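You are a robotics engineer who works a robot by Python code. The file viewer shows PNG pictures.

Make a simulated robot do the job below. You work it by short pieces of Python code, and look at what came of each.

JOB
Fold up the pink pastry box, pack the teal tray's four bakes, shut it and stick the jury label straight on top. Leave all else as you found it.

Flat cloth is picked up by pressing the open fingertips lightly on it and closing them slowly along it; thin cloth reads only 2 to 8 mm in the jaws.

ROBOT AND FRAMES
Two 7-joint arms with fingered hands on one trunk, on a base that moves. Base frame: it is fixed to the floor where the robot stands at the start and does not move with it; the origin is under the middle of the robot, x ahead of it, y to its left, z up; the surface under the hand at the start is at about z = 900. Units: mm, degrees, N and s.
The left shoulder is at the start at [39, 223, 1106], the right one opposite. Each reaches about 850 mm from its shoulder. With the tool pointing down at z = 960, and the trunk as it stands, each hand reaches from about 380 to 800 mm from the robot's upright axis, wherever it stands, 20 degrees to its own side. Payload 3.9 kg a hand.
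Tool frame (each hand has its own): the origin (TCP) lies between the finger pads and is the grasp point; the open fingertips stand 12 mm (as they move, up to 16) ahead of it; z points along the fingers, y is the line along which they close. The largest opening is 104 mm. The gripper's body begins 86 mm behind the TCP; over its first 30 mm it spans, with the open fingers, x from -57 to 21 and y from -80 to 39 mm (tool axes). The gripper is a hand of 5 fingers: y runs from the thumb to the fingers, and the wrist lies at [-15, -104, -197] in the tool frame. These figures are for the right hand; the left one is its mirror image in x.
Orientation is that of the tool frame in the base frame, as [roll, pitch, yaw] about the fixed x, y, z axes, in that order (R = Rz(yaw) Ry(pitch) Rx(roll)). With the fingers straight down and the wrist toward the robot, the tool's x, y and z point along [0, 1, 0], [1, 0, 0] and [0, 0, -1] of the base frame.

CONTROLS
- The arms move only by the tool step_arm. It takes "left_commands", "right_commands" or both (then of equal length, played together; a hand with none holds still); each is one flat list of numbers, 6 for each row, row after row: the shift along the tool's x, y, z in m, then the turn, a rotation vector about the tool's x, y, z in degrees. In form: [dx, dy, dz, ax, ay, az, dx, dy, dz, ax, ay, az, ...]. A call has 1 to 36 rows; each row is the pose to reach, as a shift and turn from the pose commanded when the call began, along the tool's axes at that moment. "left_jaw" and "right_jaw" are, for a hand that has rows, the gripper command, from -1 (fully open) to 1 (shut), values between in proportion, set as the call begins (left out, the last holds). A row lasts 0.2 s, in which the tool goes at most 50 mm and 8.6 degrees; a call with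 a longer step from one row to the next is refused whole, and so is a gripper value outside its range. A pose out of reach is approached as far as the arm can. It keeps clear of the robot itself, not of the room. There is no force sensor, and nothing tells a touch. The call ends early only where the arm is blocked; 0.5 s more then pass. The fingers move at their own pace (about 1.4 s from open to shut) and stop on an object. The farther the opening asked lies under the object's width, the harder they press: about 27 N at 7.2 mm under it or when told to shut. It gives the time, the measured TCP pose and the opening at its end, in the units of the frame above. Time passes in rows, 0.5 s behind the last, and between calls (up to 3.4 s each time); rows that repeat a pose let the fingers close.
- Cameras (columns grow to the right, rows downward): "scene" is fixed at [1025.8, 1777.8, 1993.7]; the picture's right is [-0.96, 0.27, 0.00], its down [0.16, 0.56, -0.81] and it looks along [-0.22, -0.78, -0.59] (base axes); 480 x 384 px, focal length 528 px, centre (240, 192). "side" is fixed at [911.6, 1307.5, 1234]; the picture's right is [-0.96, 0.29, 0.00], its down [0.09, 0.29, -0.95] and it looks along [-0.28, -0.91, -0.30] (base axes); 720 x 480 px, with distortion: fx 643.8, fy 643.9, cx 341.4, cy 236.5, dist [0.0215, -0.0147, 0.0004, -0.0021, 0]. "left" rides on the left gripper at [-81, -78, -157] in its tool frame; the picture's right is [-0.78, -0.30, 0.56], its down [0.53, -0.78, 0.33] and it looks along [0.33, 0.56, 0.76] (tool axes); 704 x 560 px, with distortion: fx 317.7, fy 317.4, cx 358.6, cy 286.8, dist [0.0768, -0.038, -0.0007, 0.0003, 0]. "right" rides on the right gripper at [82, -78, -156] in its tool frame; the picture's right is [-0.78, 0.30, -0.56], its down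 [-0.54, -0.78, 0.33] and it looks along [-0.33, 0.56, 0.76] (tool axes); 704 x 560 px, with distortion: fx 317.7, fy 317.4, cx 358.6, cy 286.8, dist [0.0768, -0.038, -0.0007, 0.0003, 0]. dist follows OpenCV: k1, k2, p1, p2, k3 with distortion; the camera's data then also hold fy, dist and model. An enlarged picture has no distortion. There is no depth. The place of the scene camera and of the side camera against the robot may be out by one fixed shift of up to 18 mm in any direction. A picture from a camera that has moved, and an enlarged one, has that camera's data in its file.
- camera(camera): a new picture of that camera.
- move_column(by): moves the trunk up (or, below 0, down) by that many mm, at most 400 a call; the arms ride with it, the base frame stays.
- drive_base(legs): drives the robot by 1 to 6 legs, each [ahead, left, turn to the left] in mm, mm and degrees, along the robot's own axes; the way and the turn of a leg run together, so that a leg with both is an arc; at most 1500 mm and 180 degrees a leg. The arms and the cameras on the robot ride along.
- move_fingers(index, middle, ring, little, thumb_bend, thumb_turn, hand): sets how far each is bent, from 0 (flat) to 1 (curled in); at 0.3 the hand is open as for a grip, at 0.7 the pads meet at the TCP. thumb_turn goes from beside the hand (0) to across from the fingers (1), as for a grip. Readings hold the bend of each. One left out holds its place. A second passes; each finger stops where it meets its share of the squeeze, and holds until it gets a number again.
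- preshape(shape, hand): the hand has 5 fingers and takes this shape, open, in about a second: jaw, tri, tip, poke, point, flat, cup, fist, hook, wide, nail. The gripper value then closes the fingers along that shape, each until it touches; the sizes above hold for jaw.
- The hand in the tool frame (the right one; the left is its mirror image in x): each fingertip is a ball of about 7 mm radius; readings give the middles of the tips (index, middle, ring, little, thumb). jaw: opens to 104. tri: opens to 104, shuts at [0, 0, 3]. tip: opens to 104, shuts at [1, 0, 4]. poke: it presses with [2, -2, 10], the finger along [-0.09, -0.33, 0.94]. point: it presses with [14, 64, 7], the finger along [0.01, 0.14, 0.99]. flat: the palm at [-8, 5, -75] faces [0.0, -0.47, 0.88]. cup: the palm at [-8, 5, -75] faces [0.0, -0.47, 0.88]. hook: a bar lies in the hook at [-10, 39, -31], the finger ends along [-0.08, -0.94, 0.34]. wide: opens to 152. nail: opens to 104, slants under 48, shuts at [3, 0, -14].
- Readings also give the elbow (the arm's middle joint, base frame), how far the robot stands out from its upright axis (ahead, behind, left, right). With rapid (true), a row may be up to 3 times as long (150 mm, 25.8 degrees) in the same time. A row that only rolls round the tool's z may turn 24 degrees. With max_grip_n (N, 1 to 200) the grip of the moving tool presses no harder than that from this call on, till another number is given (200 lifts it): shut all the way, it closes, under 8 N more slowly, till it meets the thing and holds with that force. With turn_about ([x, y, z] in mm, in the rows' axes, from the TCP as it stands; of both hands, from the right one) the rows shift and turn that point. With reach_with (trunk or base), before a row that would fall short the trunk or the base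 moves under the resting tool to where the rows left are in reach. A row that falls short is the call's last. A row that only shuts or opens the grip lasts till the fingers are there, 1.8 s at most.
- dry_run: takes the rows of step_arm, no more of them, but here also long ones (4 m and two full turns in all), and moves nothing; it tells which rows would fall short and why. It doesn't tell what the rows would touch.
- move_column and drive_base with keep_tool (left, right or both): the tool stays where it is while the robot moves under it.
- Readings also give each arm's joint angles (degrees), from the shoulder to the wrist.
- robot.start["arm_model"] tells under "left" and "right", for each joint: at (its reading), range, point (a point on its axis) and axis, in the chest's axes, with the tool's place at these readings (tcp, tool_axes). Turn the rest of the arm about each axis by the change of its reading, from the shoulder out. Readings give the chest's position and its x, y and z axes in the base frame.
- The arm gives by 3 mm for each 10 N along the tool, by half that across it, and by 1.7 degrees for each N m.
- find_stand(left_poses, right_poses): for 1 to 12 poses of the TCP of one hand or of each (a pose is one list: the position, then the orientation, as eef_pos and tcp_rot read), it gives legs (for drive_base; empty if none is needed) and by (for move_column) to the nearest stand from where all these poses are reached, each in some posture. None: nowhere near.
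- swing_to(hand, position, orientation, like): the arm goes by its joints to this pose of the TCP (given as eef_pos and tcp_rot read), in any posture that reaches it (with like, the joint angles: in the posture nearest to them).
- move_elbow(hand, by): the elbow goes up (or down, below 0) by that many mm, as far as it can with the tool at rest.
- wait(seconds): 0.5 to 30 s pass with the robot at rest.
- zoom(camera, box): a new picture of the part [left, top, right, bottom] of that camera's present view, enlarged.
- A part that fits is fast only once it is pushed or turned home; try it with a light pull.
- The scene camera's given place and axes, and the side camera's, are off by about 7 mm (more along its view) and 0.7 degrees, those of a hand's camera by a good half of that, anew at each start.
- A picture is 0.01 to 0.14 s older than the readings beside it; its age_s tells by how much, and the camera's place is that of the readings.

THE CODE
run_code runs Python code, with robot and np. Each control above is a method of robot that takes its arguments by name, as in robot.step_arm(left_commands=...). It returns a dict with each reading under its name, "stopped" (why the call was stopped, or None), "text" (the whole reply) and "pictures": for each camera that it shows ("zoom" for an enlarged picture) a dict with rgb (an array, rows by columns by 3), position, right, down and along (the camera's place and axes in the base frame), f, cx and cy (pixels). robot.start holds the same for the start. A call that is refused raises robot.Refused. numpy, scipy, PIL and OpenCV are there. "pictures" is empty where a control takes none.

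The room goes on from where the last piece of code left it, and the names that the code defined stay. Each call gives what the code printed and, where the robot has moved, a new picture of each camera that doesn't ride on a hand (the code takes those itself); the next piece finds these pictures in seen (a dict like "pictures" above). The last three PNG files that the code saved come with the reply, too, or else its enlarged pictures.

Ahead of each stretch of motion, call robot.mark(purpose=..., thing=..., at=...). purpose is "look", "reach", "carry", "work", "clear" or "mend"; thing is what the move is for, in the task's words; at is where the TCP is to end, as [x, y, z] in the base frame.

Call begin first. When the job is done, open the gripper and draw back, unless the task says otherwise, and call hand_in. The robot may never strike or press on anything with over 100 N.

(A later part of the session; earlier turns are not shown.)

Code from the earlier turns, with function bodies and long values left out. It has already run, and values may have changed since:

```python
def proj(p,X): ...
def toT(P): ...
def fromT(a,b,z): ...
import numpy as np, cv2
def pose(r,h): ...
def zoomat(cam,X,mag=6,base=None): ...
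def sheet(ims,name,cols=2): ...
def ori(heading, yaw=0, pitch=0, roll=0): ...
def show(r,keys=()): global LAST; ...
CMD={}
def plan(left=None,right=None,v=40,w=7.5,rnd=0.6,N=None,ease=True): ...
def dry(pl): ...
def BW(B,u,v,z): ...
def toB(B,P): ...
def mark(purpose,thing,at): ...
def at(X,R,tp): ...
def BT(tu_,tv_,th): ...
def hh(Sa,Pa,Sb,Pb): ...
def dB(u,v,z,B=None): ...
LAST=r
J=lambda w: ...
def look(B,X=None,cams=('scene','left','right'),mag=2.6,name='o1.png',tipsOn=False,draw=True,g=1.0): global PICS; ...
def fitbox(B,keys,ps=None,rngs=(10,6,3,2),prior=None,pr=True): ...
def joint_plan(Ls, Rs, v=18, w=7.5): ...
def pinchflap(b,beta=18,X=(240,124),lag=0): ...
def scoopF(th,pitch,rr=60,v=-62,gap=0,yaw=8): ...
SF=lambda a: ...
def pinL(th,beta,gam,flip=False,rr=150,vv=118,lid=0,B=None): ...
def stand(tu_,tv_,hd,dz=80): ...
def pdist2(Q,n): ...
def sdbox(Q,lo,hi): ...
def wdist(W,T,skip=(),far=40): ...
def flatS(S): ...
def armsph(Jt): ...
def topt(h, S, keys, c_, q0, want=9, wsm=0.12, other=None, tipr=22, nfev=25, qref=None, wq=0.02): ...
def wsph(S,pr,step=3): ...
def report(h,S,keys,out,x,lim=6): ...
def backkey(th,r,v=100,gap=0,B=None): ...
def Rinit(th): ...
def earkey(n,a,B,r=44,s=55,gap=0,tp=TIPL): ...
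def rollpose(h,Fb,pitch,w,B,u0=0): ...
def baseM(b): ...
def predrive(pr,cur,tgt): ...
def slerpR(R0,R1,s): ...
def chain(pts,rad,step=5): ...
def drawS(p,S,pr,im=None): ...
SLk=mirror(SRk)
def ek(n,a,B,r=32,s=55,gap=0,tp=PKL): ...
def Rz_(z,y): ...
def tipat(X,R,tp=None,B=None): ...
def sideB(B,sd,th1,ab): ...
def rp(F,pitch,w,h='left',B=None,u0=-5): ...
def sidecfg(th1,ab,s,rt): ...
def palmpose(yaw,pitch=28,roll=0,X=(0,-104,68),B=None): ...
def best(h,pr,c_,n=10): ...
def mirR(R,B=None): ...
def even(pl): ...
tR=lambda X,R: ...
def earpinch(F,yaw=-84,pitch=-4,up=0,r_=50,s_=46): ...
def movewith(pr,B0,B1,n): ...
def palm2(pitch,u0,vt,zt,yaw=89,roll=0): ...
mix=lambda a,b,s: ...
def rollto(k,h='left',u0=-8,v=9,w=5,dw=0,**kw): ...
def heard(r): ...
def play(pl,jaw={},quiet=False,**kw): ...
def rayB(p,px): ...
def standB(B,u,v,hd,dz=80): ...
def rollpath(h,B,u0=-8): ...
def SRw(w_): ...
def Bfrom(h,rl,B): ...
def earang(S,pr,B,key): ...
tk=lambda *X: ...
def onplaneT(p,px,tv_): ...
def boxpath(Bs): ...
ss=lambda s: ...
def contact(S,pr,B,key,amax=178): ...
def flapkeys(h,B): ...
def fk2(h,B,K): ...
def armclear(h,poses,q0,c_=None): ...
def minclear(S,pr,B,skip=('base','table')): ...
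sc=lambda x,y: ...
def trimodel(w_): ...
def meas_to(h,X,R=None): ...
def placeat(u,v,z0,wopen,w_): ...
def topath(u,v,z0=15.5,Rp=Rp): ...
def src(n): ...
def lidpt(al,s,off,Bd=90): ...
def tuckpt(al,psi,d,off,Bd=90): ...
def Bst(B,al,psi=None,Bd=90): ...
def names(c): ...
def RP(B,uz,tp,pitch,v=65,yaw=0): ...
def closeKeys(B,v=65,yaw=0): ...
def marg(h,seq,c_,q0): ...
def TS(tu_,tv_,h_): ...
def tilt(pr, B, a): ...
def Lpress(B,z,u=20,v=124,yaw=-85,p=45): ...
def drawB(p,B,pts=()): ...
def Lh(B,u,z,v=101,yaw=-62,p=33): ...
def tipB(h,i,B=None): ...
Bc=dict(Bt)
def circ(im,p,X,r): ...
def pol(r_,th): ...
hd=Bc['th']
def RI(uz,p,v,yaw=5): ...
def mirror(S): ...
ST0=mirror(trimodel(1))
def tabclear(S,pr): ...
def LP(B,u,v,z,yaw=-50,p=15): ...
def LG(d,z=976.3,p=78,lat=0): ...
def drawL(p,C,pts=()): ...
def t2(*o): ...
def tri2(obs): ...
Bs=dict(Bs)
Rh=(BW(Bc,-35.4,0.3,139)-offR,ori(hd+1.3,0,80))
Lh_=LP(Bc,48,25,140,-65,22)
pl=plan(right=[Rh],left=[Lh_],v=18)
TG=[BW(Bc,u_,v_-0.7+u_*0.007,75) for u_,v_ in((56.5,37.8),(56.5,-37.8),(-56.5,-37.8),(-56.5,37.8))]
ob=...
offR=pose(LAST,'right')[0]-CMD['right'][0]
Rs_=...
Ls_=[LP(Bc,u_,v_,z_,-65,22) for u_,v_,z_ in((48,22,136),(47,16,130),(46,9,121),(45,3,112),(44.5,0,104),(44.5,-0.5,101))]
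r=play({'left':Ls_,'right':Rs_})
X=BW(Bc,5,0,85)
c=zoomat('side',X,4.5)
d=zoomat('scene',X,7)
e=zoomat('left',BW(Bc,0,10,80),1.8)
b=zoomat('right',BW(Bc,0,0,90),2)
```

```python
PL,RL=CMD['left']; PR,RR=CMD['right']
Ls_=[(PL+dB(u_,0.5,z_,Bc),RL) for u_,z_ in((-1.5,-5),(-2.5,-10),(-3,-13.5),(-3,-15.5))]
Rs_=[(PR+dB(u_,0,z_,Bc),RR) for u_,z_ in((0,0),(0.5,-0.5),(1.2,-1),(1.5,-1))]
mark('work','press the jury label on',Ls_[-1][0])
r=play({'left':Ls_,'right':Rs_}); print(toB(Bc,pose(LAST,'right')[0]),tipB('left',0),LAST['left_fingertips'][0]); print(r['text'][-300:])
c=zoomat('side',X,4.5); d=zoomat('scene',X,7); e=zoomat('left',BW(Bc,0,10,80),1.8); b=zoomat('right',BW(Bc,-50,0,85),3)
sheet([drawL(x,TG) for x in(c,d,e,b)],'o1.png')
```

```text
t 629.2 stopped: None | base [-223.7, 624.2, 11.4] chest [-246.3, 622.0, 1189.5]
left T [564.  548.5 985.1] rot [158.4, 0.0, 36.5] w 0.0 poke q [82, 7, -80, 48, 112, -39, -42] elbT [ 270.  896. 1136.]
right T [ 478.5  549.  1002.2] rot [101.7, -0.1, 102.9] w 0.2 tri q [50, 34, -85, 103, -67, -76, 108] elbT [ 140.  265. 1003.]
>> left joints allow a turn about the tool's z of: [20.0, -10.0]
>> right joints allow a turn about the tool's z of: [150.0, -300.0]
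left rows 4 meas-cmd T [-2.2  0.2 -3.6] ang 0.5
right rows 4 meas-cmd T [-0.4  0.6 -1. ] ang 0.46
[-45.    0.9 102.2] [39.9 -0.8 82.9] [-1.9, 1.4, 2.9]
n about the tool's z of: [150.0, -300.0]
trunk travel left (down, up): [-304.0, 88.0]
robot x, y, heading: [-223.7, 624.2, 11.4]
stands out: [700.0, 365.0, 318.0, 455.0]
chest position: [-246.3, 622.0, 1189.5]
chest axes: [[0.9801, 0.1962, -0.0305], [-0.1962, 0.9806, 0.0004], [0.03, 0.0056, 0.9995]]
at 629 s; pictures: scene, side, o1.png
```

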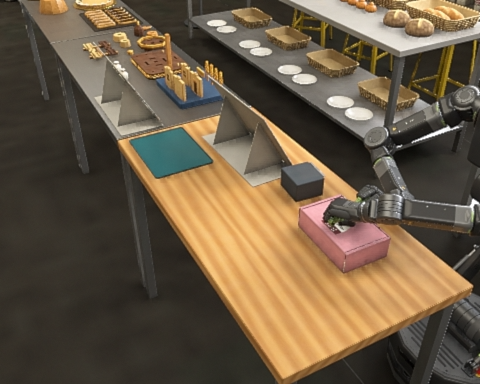

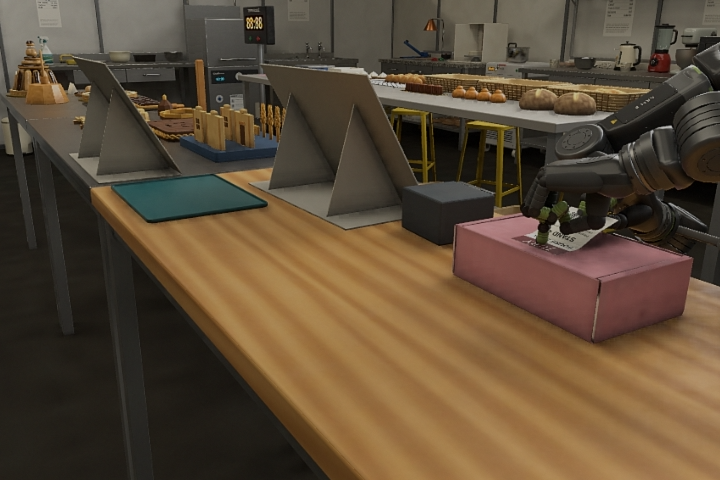

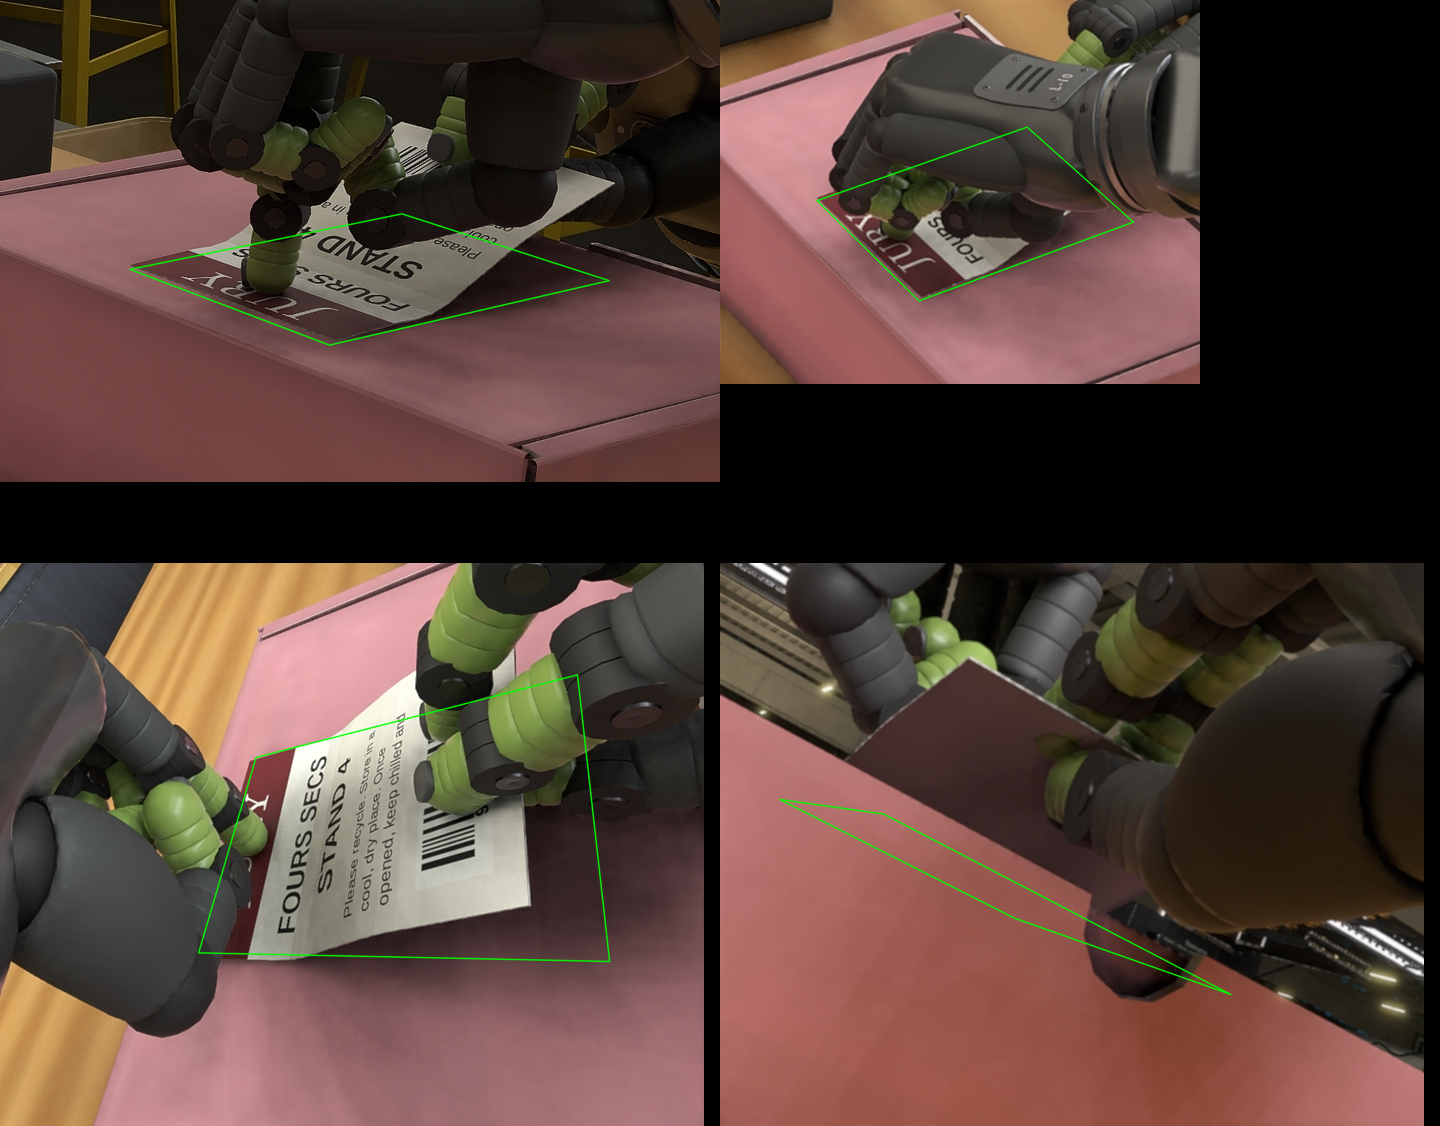

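```python
PR,RR=CMD['right']
Rs_=[(PR+dB(u_,v_,z_,Bc),RR) for u_,v_,z_ in((0,0,0.5),(-1,0,3),(-7,0,4),(-17,0,4),(-30,0,5),(-48,-3,9),(-68,-12,16),(-84,-26,24),(-92,-38,29))]
mark('clear','jury label',Rs_[-1][0])
r=play({'right':Rs_},jaw={'right':J(9)}); print(toB(Bc,pose(LAST,'right')[0]),tipB('left',0),LAST['left_fingertips'][0])
c=zoomat('side',X,4.5); d=zoomat('scene',X,7); e=zoomat('left',BW(Bc,0,10,80),1.8); b=zoomat('right',BW(Bc,0,0,80),3)
sheet([drawL(x,TG) for x in(c,d,e,b)],'o1.png')
```

```text
t 632.4 stopped: None | base [-223.7, 624.2, 11.4] chest [-244.2, 620.7, 1189.6]
left T [565.7 548.3 983.1] rot [158.5, 0.0, 36.4] w 0.0 poke q [82, 7, -80, 48, 112, -39, -42] elbT [ 269.  898. 1137.]
right T [ 386.9  511.  1031.3] rot [101.8, -0.1, 102.9] w 9.7 tri q [46, 47, -87, 125, -70, -82, 101] elbT [  95.  209. 1020.]
>> right joints allow a turn about the tool's z of: [150.0, -280.0]
right rows 9 meas-cmd T [ 0.7 -1.4 -0.9] ang 0.51
[-135.8  -39.1  131.3] [41.6  1.2 80.4] [-1.0, -0.6, 2.7]
at 632 s; pictures: scene, side, o1.png
```

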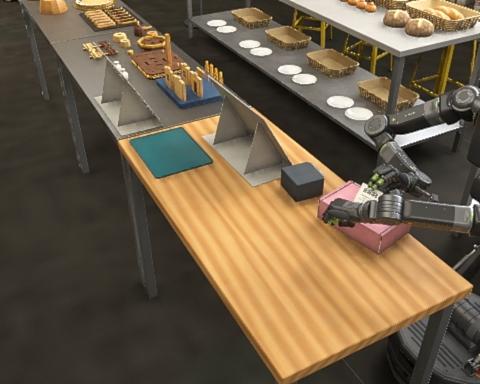

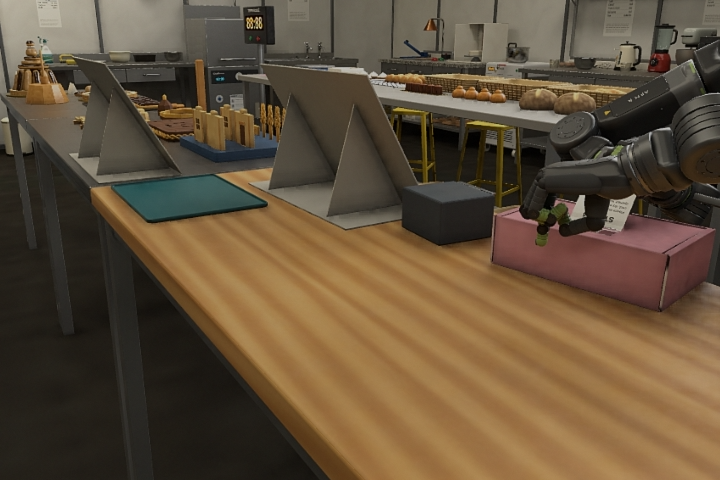

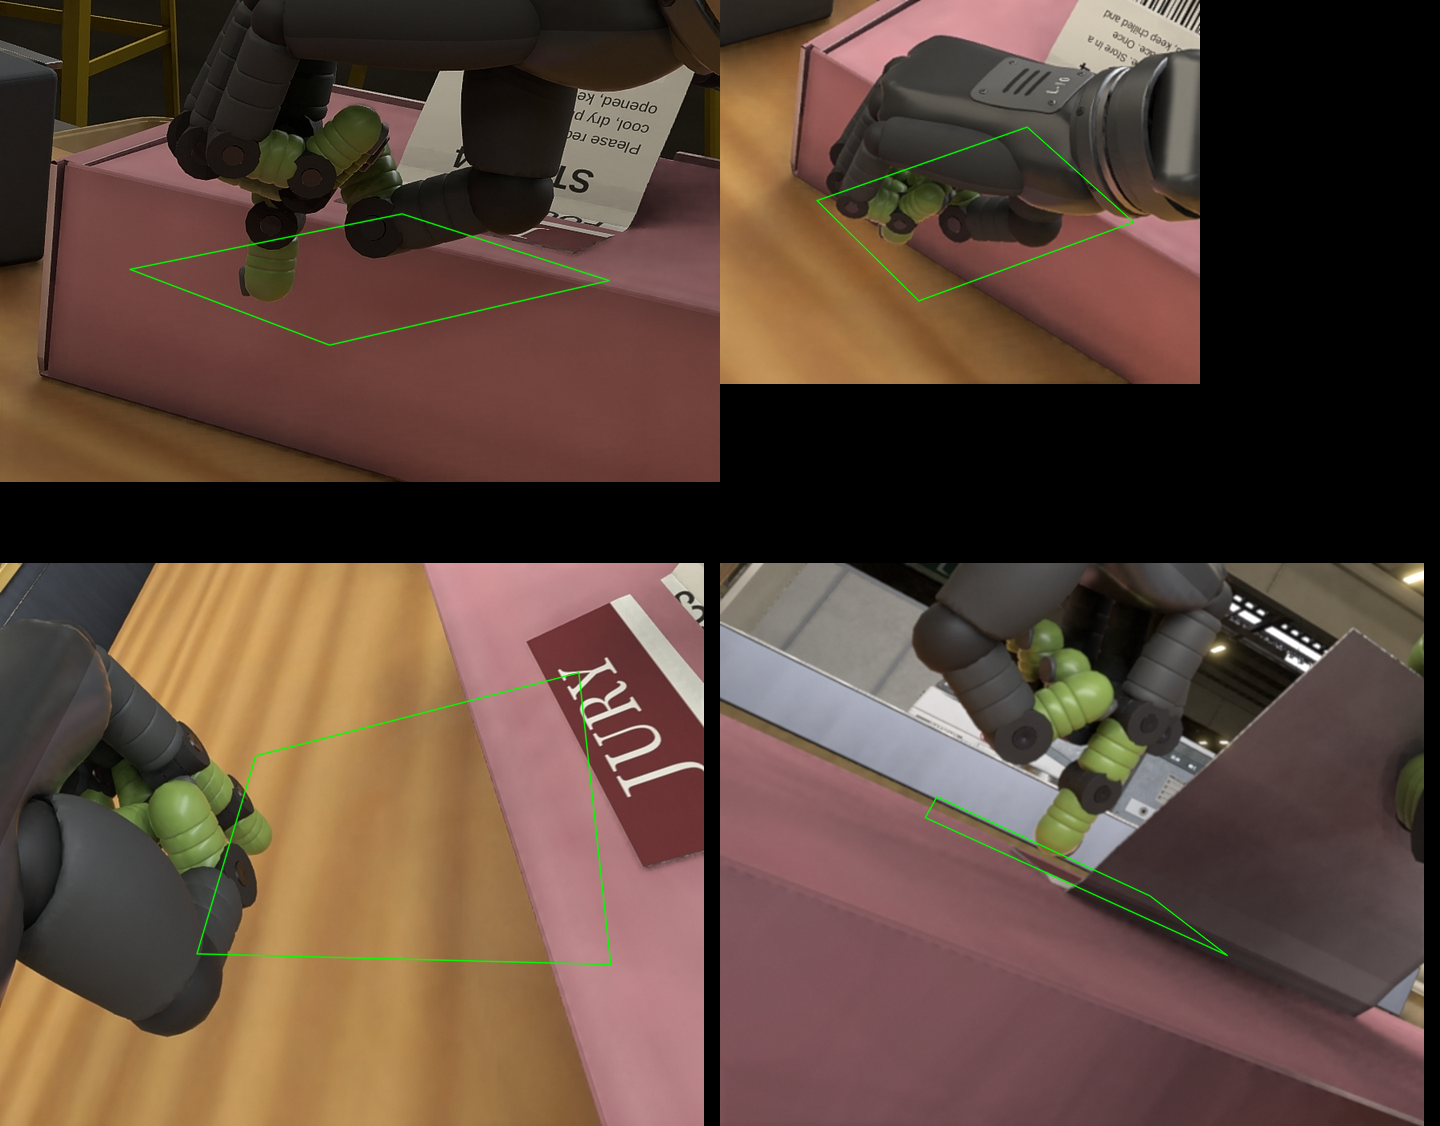

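```python
P=pose(LAST,'right')[0]; print(LAST['right_fingertips'],LAST['right_bend'])
b=zoomat('right',P,3); c=zoomat('scene',P+dB(20,0,-20,Bc),9); e=robot.camera(camera='left')['pictures']['left']; f_=robot.camera(camera='right')['pictures']['right']; g_=zoomat('side',P+dB(30,0,-20,Bc),6)
sheet([b['rgb'],c['rgb'],e['rgb'],f_['rgb']],'o1.png')
sheet([g_['rgb'],zoomat('scene',BW(Bc,-100,-10,40),3.5)['rgb']],'o2.png')
```

```text
[[8.0, 10.7, 4.4], [-8.6, 12.0, 4.4], [-25.1, -7.4, -53.8], [-37.0, -9.2, -61.5], [-0.7, -11.7, 3.0]] [0.66, 0.66, 0.95, 0.96, 0.66, 1.0]
at 632 s; pictures: o1.png, o2.png
```

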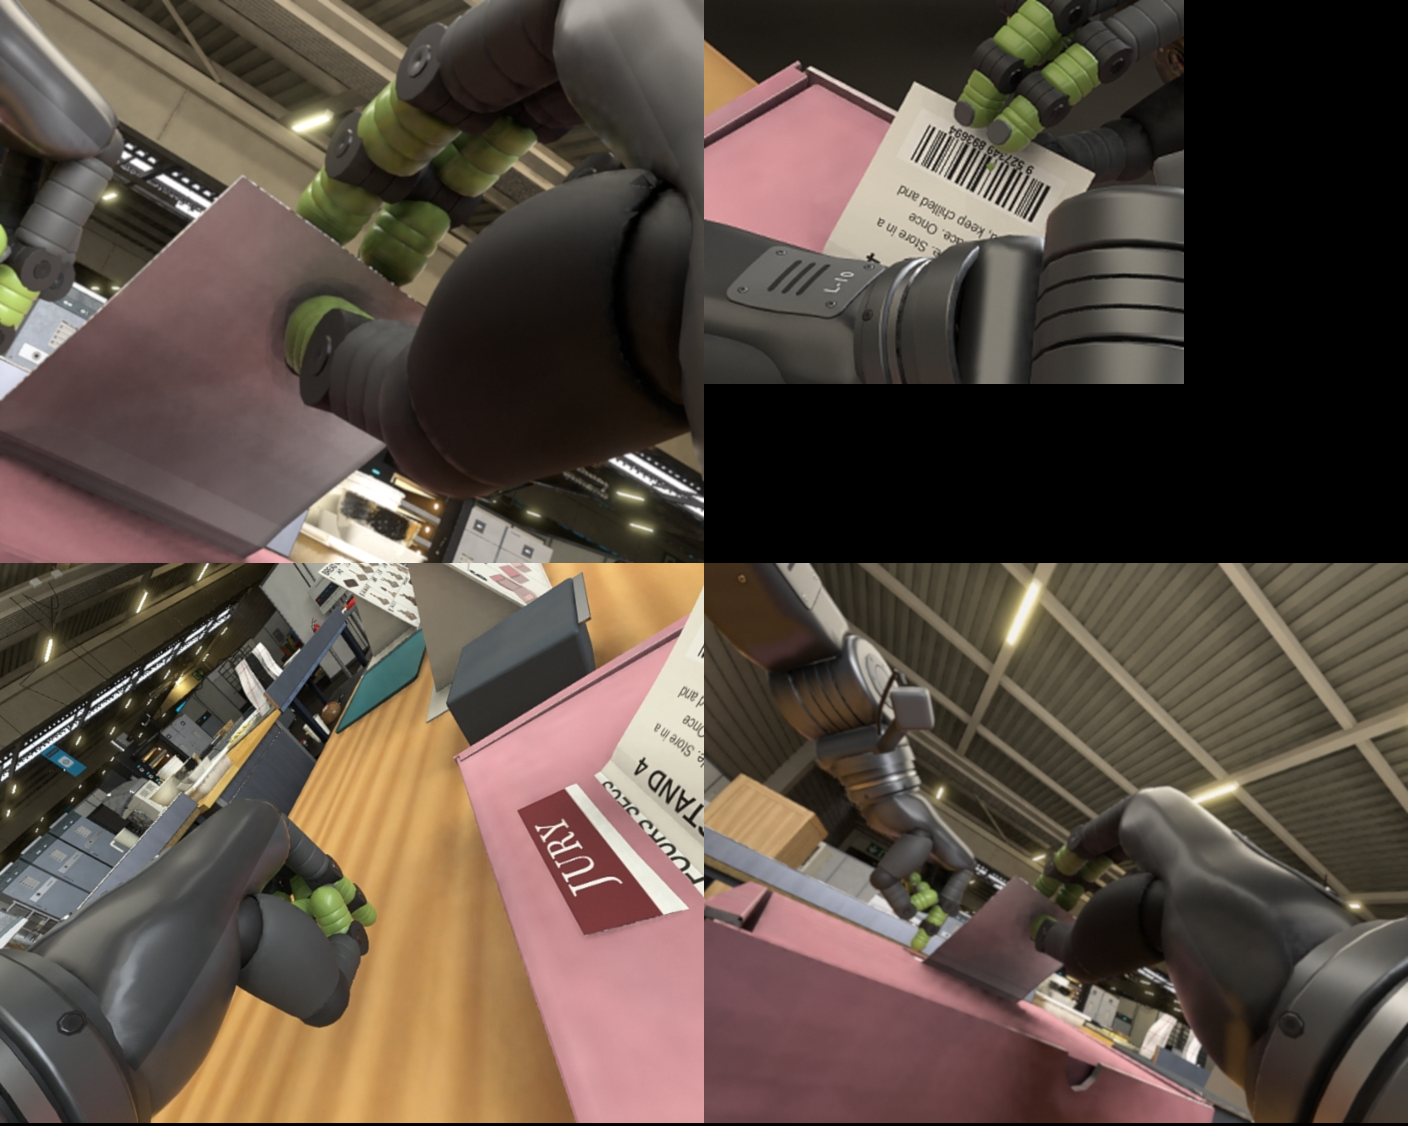

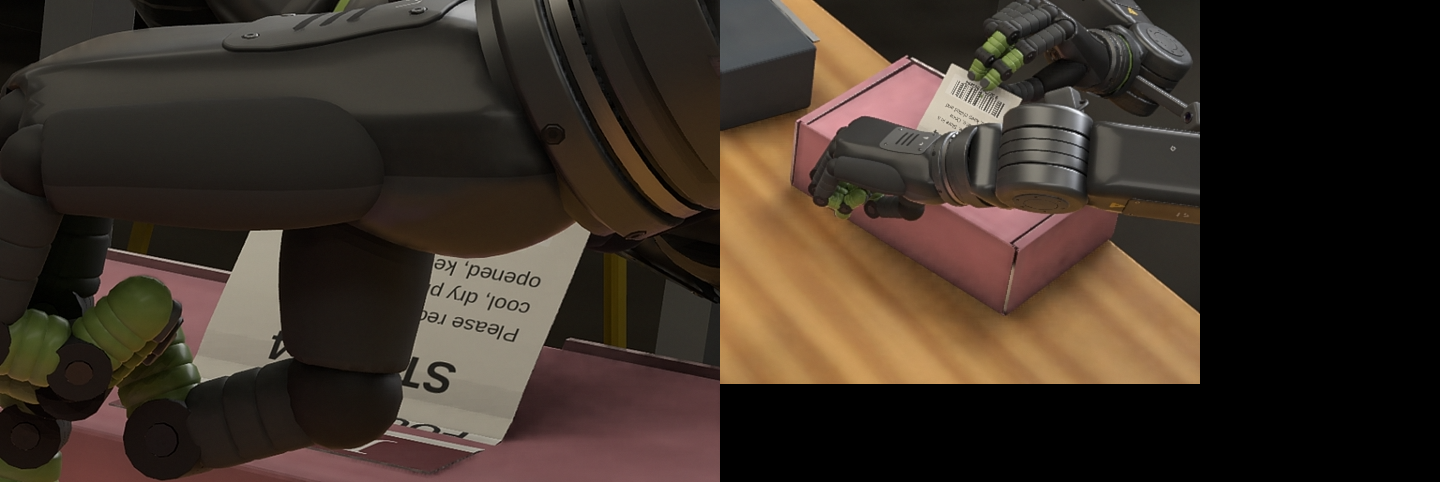

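```python
S1=zoomat('side',fromT(430,530,950),3); S2=zoomat('scene',fromT(420,530,950),4.5)
from scipy.optimize import least_squares
sd=robot.camera(camera='side')['pictures']['side']; sc=robot.camera(camera='scene')['pictures']['scene']
g0=dict(Bs,**BT(425,530,-3.)); g0['z']=901.
obs=[(sd,(494,209),(80.4,-124,75)),(sd,(492,263),(80.4,-124,0)),(sd,(661,310),(80.4,124,0)),(sd,(668,254),(80.4,124,75)),(sc,(379,253),(80.4,124,0)),(sc,(319,203),(80.4,-124,75)),(sc,(350,181),(-80.4,-124,75))]
def res(x):
    B=dict(x=x[0],y=x[1],z=900.,th=x[2]); return np.concatenate([np.ravel(proj(p,BW(B,*q)))-np.array(uv) for p,uv,q in obs])
s=least_squares(res,[g0['x'],g0['y'],g0['th']]); print(s.x,toT([s.x[0],s.x[1],0]),s.fun.round(1))
B2=dict(Bs,x=s.x[0],y=s.x[1],th=s.x[2],z=901.,B=91.5,lid=89.3,F=90)
look(B2,cams=('scene','side','left','right'),draw=False)
B2=fitbox(B2,['x','y','z','th','rx','ry'],rngs=(8,5,3,2)); look(B2,cams=('scene','side','left','right'))
print([toT(BW(B2,u_,v_,0)).round().tolist() for u_,v_ in((-80,124),(-80,-124),(80,124),(80,-124))])
print('right TCP',toB(B2,pose(LAST,'right')[0]),tipB('right',4,B2),'left',tipB('left',0,B2))
```

```text
[294.3 574.8  25.3] [416.  493.9   0. ] [ 3.1  5.   1.4 -1.4  0.1  2.   2.5  1.1 -7.3 -2.3 -5.  -8.1 -4.1 -4.1]
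{'x': 300.1, 'y': 575.8, 'z': 904.3, 'th': 23.5, 'rx': -0.2, 'ry': -2.4} T [421.9 493.5] med 0.27 {'F': 47, 'B': 1, 'lid': 2, 'OL': 1}
[[321.0, 601.0, 904.0], [366.0, 357.0, 904.0], [478.0, 630.0, 904.0], [523.0, 386.0, 904.0]]
right TCP [-31.3  23.5 127. ] [-30.9  22.8 114.9] left [150.5  27.1  76. ]
at 632 s; pictures: o1.png
```

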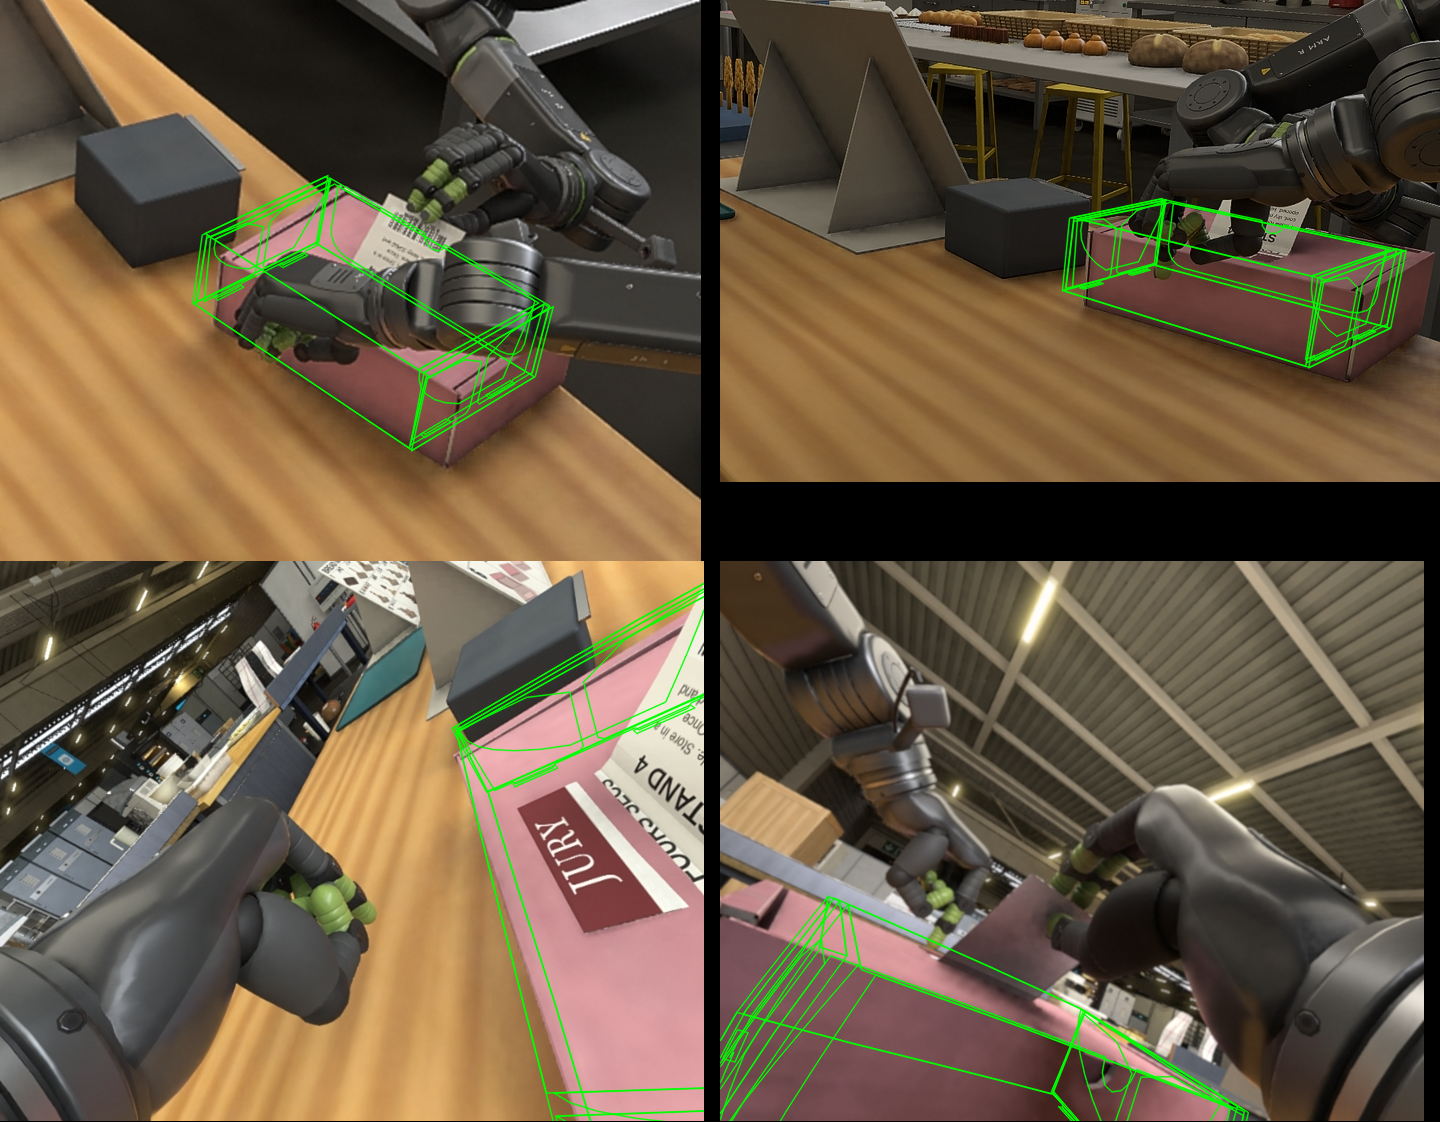

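```python
print(type(PICS), list(PICS.keys()) if isinstance(PICS,dict) else len(PICS))
pc=PICS['scene'] if isinstance(PICS,dict) else PICS[0]; ps=PICS['side'] if isinstance(PICS,dict) else PICS[1]
print(pc['rgb'].shape,ps['rgb'].shape)
k_=pc['rgb'].shape[1]/701.
obs=[(pc,np.array(uv)*k_,q) for uv,q in(((447,466),(80.4,124,0)),((459,394),(78,124,75)),((217,260),(78,-124,75)),((215,325),(80.4,-124,0)),((340,186),(-80.4,-124,75)))]
obs+=[(ps,np.array(uv),q) for uv,q in(((627,381),(80.4,124,0)),((637,290),(78,124,75)),((368,230),(78,-124,75)),((365,305),(80.4,-124,0)),((712,253),(-80.4,124,75)))]
def res(x):
    B=dict(x=x[0],y=x[1],z=900.,th=x[2]); return np.concatenate([np.ravel(proj(p,BW(B,*q)))-np.array(uv) for p,uv,q in obs])
s=least_squares(res,[300,590,23]); print(s.x,toT([s.x[0],s.x[1],0]),s.fun.round(1))
B2=dict(Bs,x=s.x[0],y=s.x[1],th=s.x[2],z=900.,B=91.5,lid=89.3,F=90,rx=0,ry=0)
look(B2,cams=('scene','side','left','right'))
print([toT(BW(B2,u_,v_,0)).round().tolist() for u_,v_ in((-80,124),(-80,-124),(80,124),(80,-124))])
print('right TCP',toB(B2,pose(LAST,'right')[0]),tipB('right',4,B2),'left',tipB('left',0,B2))
```

```text
<class 'dict'> ['scene', 'side', 'left', 'right']
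(561, 701, 3) (482, 720, 3)
[285.6 591.5  26.2] [411.4 512.    0. ] [-2.   2.1  2.2  0.9  3.9 -5.9 -3.1 -0.6 -0.9 -1.4 -1.5  1.6  4.3  3.4  0.9  0.5 -3.2  0.5 -1.3 -0.6]
[[305.0, 614.0, 900.0], [362.0, 373.0, 900.0], [461.0, 651.0, 900.0], [518.0, 410.0, 900.0]]
right TCP [-24.1   4.6 131.3] [-23.7   3.8 119.2] left [157.7  -0.7  80.4]
at 632 s; pictures: o1.png
```

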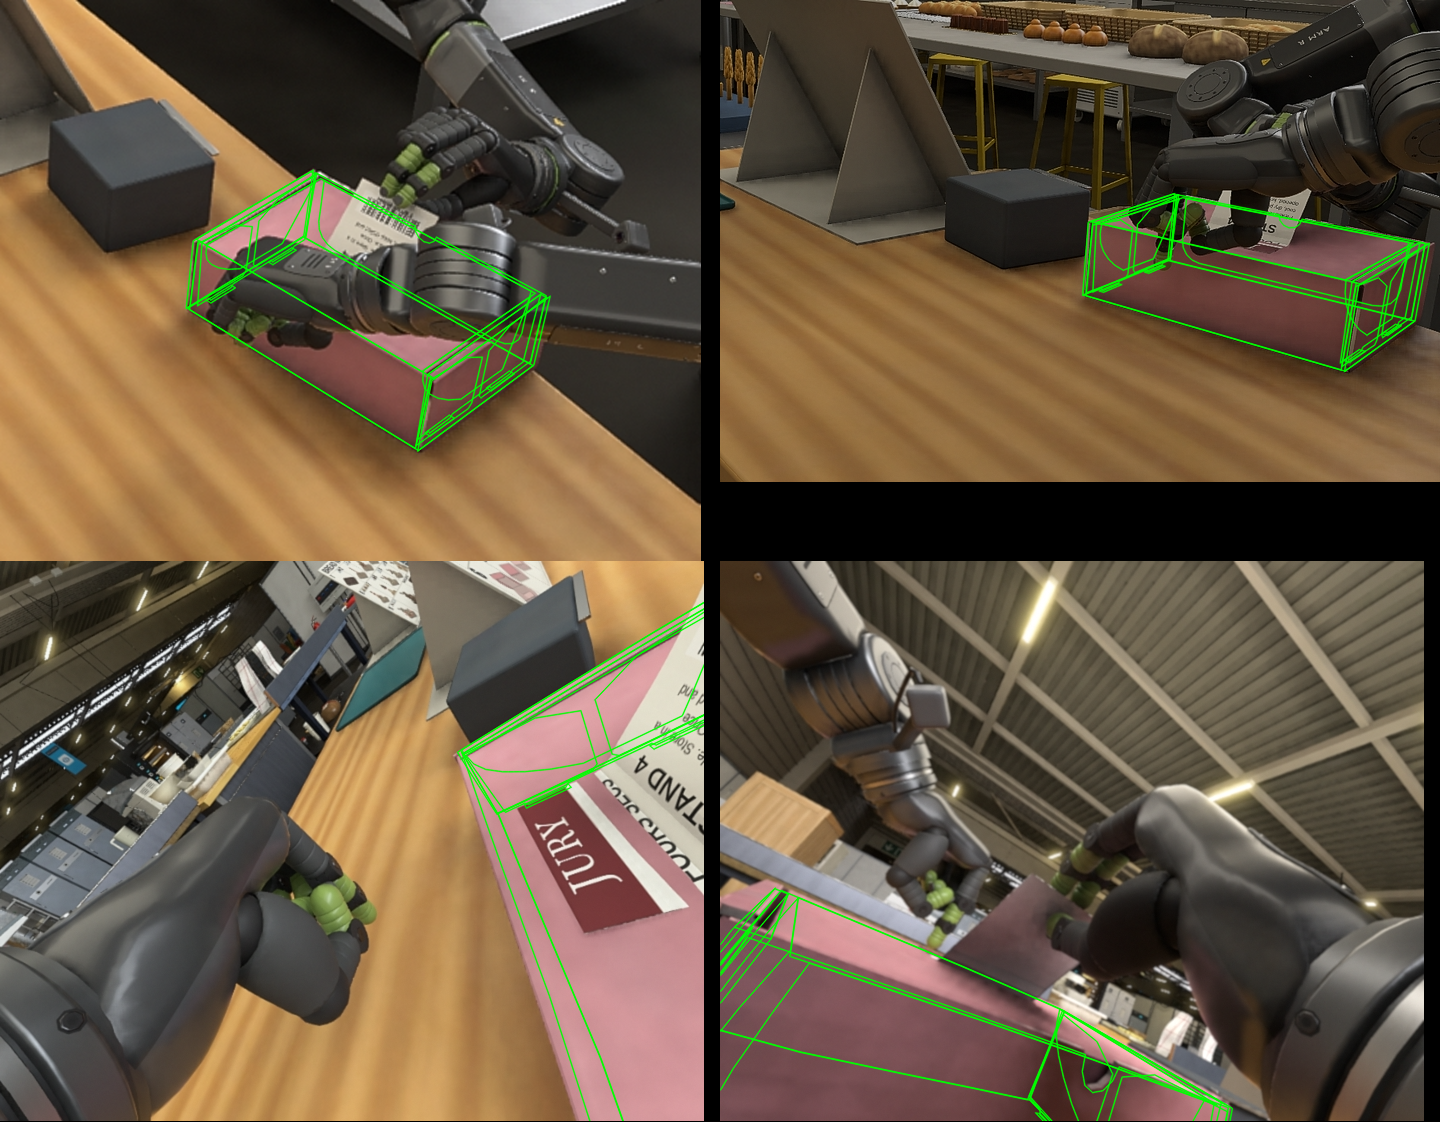

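```python
h2=B2['th']
offL=pose(LAST,'left')[0]-CMD['left'][0]; offR=pose(LAST,'right')[0]-CMD['right'][0]; print(offL,offR)
def LP2(u,v,z,yaw=-72,p=22): q=LP(B2,u,v,z,yaw,p); return (q[0]-np.array([0,0,-4.5]),q[1])
Lk=[LP2(135,0,103,-78),LP2(50,0,103),LP2(34,0,92)]
tTr=np.array([-0.5,-11.7,3.0])
def RT(u,v,z,yaw,p): q=at(BW(B2,u,v,z),ori(h2,yaw,p),tTr); return (q[0]-offR,q[1])
Rk=[RT(-26,3.8,110,-11,75),RT(-30,3.5,104,-9,72)]
pl=plan(left=Lk,right=Rk,v=22,rnd=0.5)
print([hh(SLk,a_,ST0,b_)[0] for a_,b_ in zip(pl['left'],pl['right'])],[minclear(SLk,p,B2)[1] for p in pl['left']])
assert 'every row' in dry(pl)['text']
mark('mend','jury label',Lk[-1][0])
r=play(pl); print(tipB('right',4,B2),tipB('left',0,B2))
X2=BW(B2,5,0,85)
TG2=[BW(B2,u_,v_,75.5) for u_,v_ in((56.5,37.8),(56.5,-37.8),(-56.5,-37.8),(-56.5,37.8))]
c=zoomat('side',X2,4.5); d=zoomat('scene',X2,5); e=zoomat('left',BW(B2,0,10,80),1.8); b=zoomat('right',BW(B2,-20,0,90),2)
sheet([drawL(x,TG2) for x in(c,d,e,b)],'o1.png')
```

```text
[-0.5 -0.1 -5.6] [ 1.  -1.2 -0.9]
[117.7, 118.0, 109.9, 90.1, 69.4, 49.5, 34.0, 29.3] [30, 30, 30, 30, 24.0, 23.9, 17.5, 13.6]
DRY every row is in reach
left fingertips at the last pose, as now bent (base frame): [[315.0, 606.0, 992.0], [307.0, 630.0, 1037.0], [315.0, 645.0, 1043.0], [320.0, 657.0, 1049.0], [298.0, 618.0, 1031.0]]
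right fingertips at the last pose, as now bent (base frame): [[261.0, 593.0, 1025.0], [267.0, 577.0, 1026.0], [213.0, 543.0, 1027.0], [209.0, 529.0, 1027.0], [256.0, 583.0, 1004.0]]
t 634.6 stopped: None | base [-223.6, 624.2, 11.4] chest [-245.6, 621.2, 1190.4]
left T [443.5 522.  994.3] rot [158.4, -0.5, 43.8] w 0.0 poke q [93, 18, -101, 91, 60, -25, 36] elbT [ 267.  956. 1190.]
right T [ 381.   510.7 1015.2] rot [108.2, -0.2, 107.3] w 10.6 tri q [46, 51, -87, 128, -64, -77, 103] elbT [  82.  191. 1034.]
>> left joints allow a turn about the tool's z of: [0.0, -160.0]
>> right joints allow a turn about the tool's z of: [140.0, -290.0]
left rows 8 meas-cmd T [-2.   0.  -5.4] ang 0.78
right rows 8 meas-cmd T [-0.3  0.1 -1.8] ang 0.29
[-30.6   5.2 101. ] [32.8  1.6 91.6]
at 635 s; pictures: scene, side, o1.png
```

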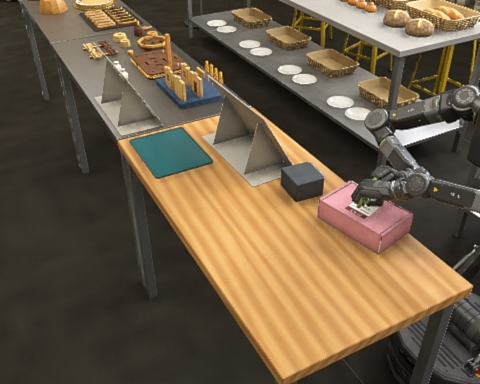

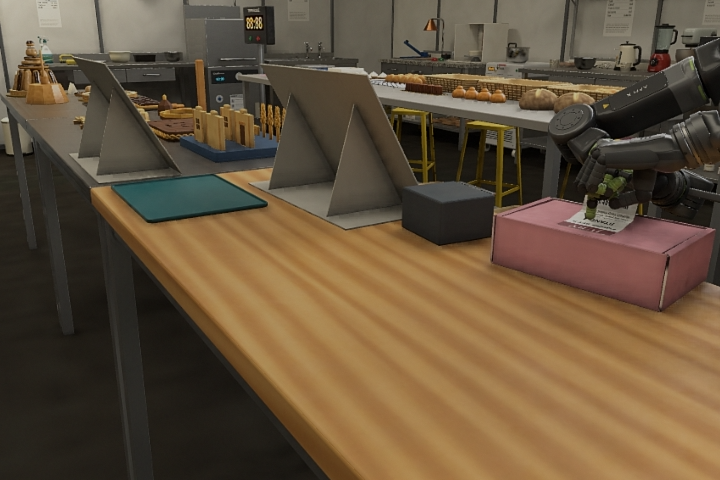

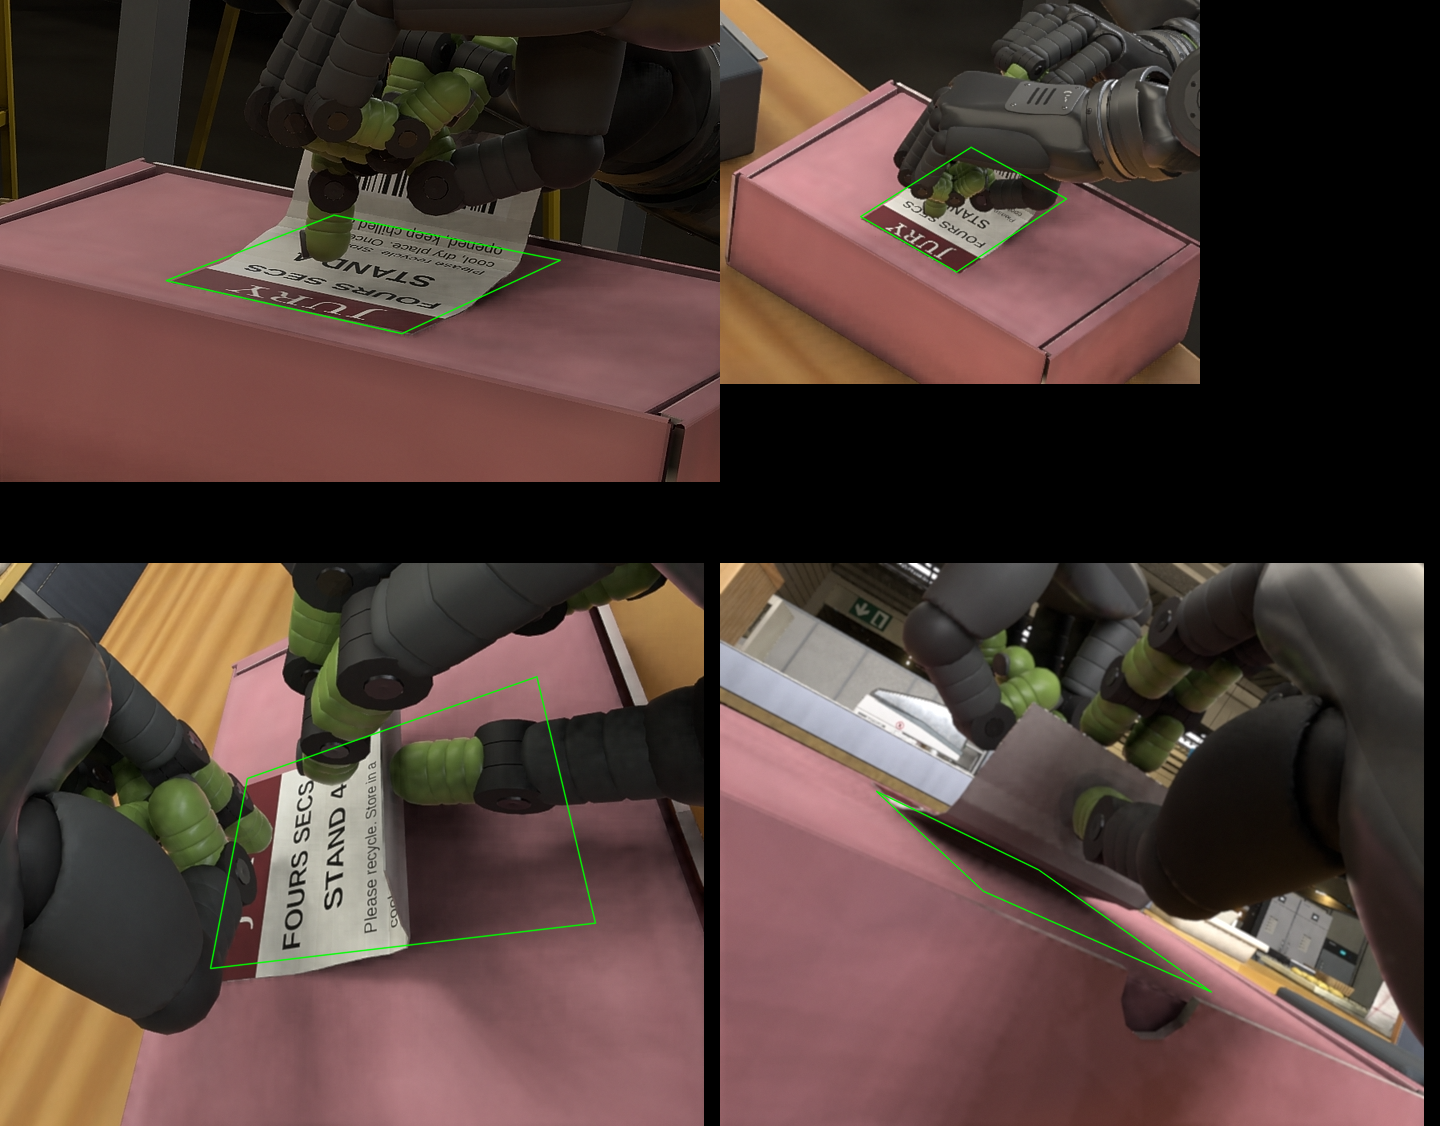

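```python
PL,RL=CMD['left']; PR,RR=CMD['right']
Ls_=[(PL+dB(0.5,-0.5,z_,B2),RL) for z_ in(-6,-11,-14,-14.5,-14.5,-14.5,-14.5,-14.5,-14.5)]
Rs_=[(PR+dB(u_,0,z_,B2),RR) for u_,z_ in((0,0),(0,0),(0,0),(-2,0.5),(-6,1),(-10,1),(-14,1),(-17,1),(-20,1))]
mark('mend','jury label',Rs_[-1][0])
r=play({'left':Ls_,'right':Rs_}); print(tipB('right',4,B2),tipB('left',0,B2),LAST['right_fingertips'][4],LAST['left_fingertips'][0])
c=zoomat('side',X2,4.5); d=zoomat('scene',X2,5); e=zoomat('left',BW(B2,-10,10,80),1.8); b=zoomat('right',BW(B2,-20,0,90),2)
sheet([drawL(x,TG2) for x in(c,d,e,b)],'o1.png')
```

```text
t 636.7 stopped: None | base [-223.6, 624.2, 11.4] chest [-246.0, 621.4, 1190.4]
left T [443.5 522.7 984.1] rot [158.2, -0.2, 43.6] w 0.0 poke q [91, 18, -100, 90, 58, -25, 37] elbT [ 266.  956. 1184.]
right T [ 363.4  505.6 1017. ] rot [108.2, -0.3, 107.4] w 8.4 tri q [45, 53, -88, 131, -66, -78, 103] elbT [  74.  185. 1032.]
>> left joints allow a turn about the tool's z of: [0.0, -160.0]
>> right joints allow a turn about the tool's z of: [130.0, -280.0]
left rows 9 meas-cmd T [-2.6  1.1 -1.1] ang 0.71
right rows 9 meas-cmd T [ 1.5 -0.3 -1. ] ang 0.39
[-49.9   5.4 102.6] [32.9  2.3 81.4] [0.3, -14.2, 2.8] [-1.0, -0.6, 2.7]
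at 637 s; pictures: scene, side, o1.png
```

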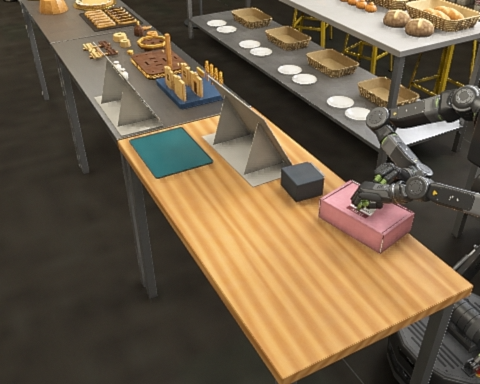

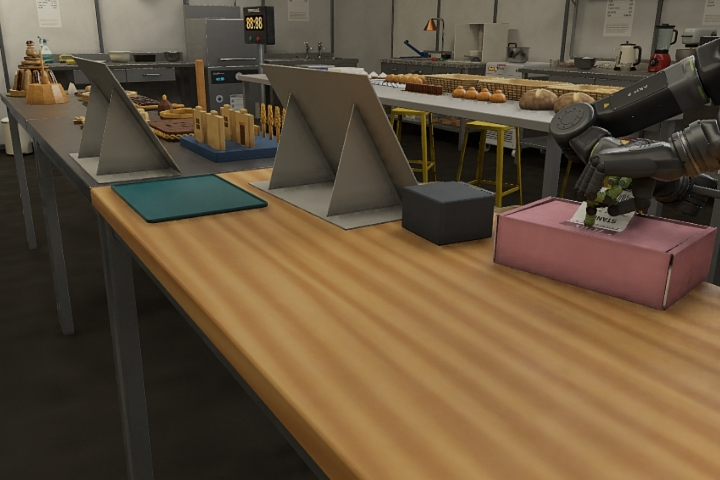

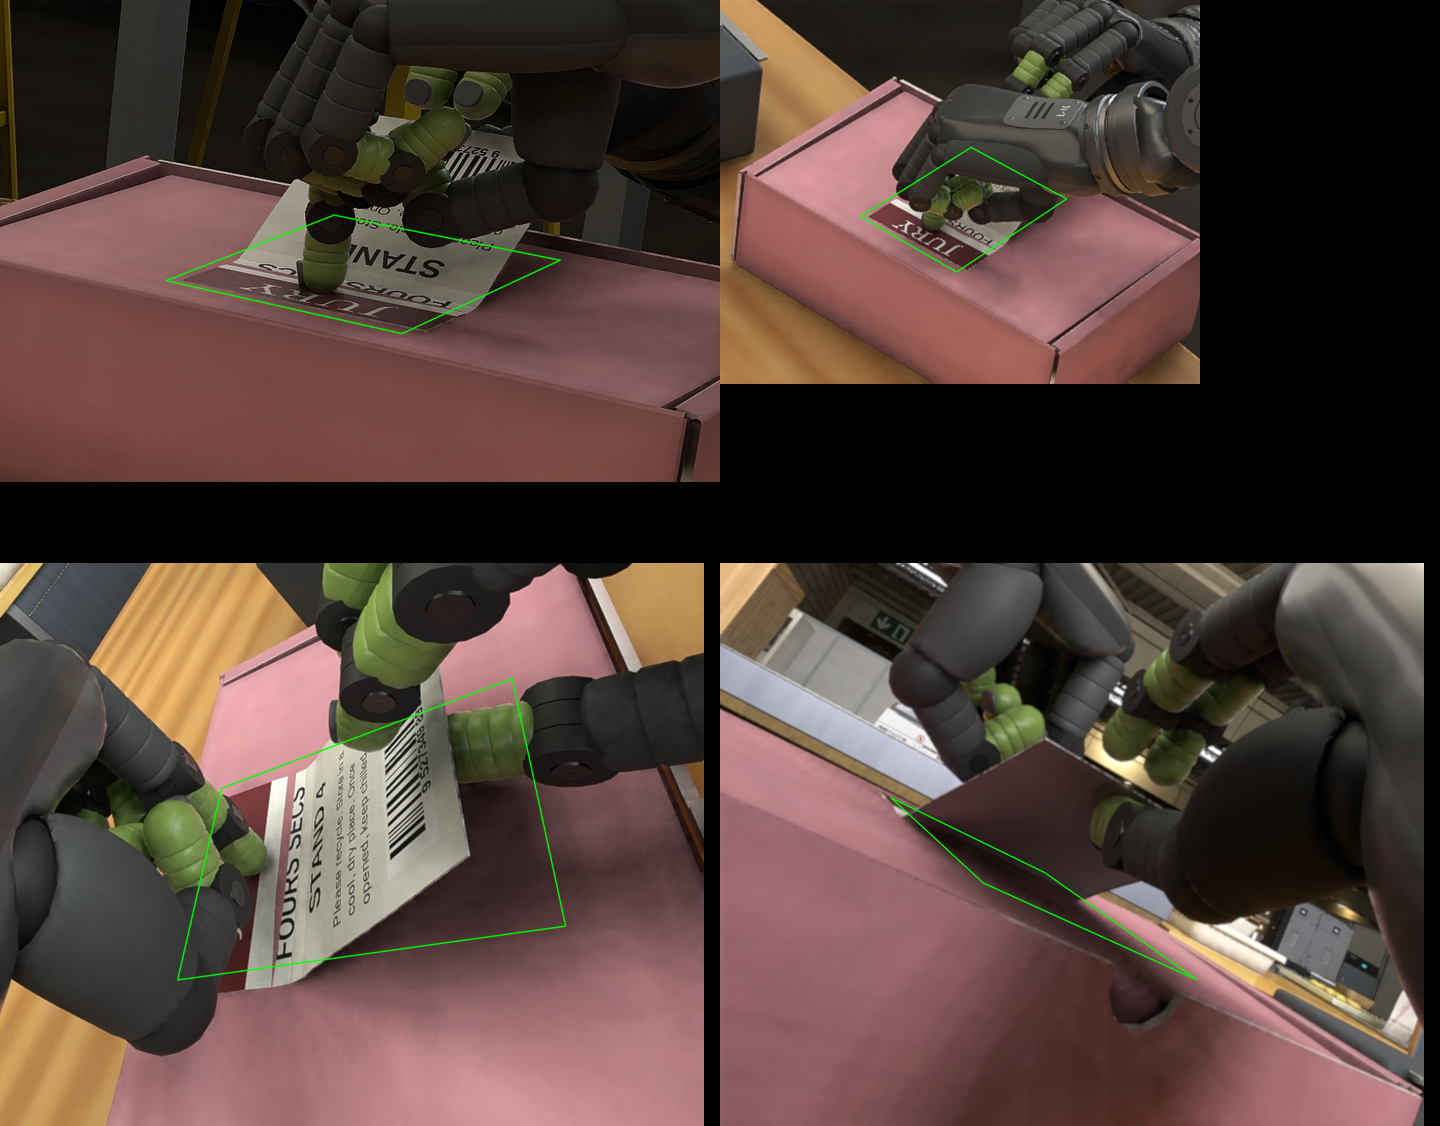

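```python
P,R=pose(LAST,'right'); th_=P+R@np.array(LAST['right_fingertips'][4])
c1=zoomat('side',BW(B2,25,0,80),6); e1=zoomat('left',th_,3.5); b1_=zoomat('right',th_,5); d1=zoomat('scene',BW(B2,40,0,76),9)
sheet([np.clip(x['rgb']*g_,0,255).astype(np.uint8) for x,g_ in((c1,1.5),(e1,1.2),(b1_,2.0),(d1,1.2))],'o1.png')
c2=zoomat('side',BW(B2,0,0,50),3); d2=zoomat('scene',BW(B2,0,0,50),4.5); sheet([c2['rgb'],d2['rgb']],'o2.png')
```

```text
at 637 s; pictures: o1.png, o2.png
```

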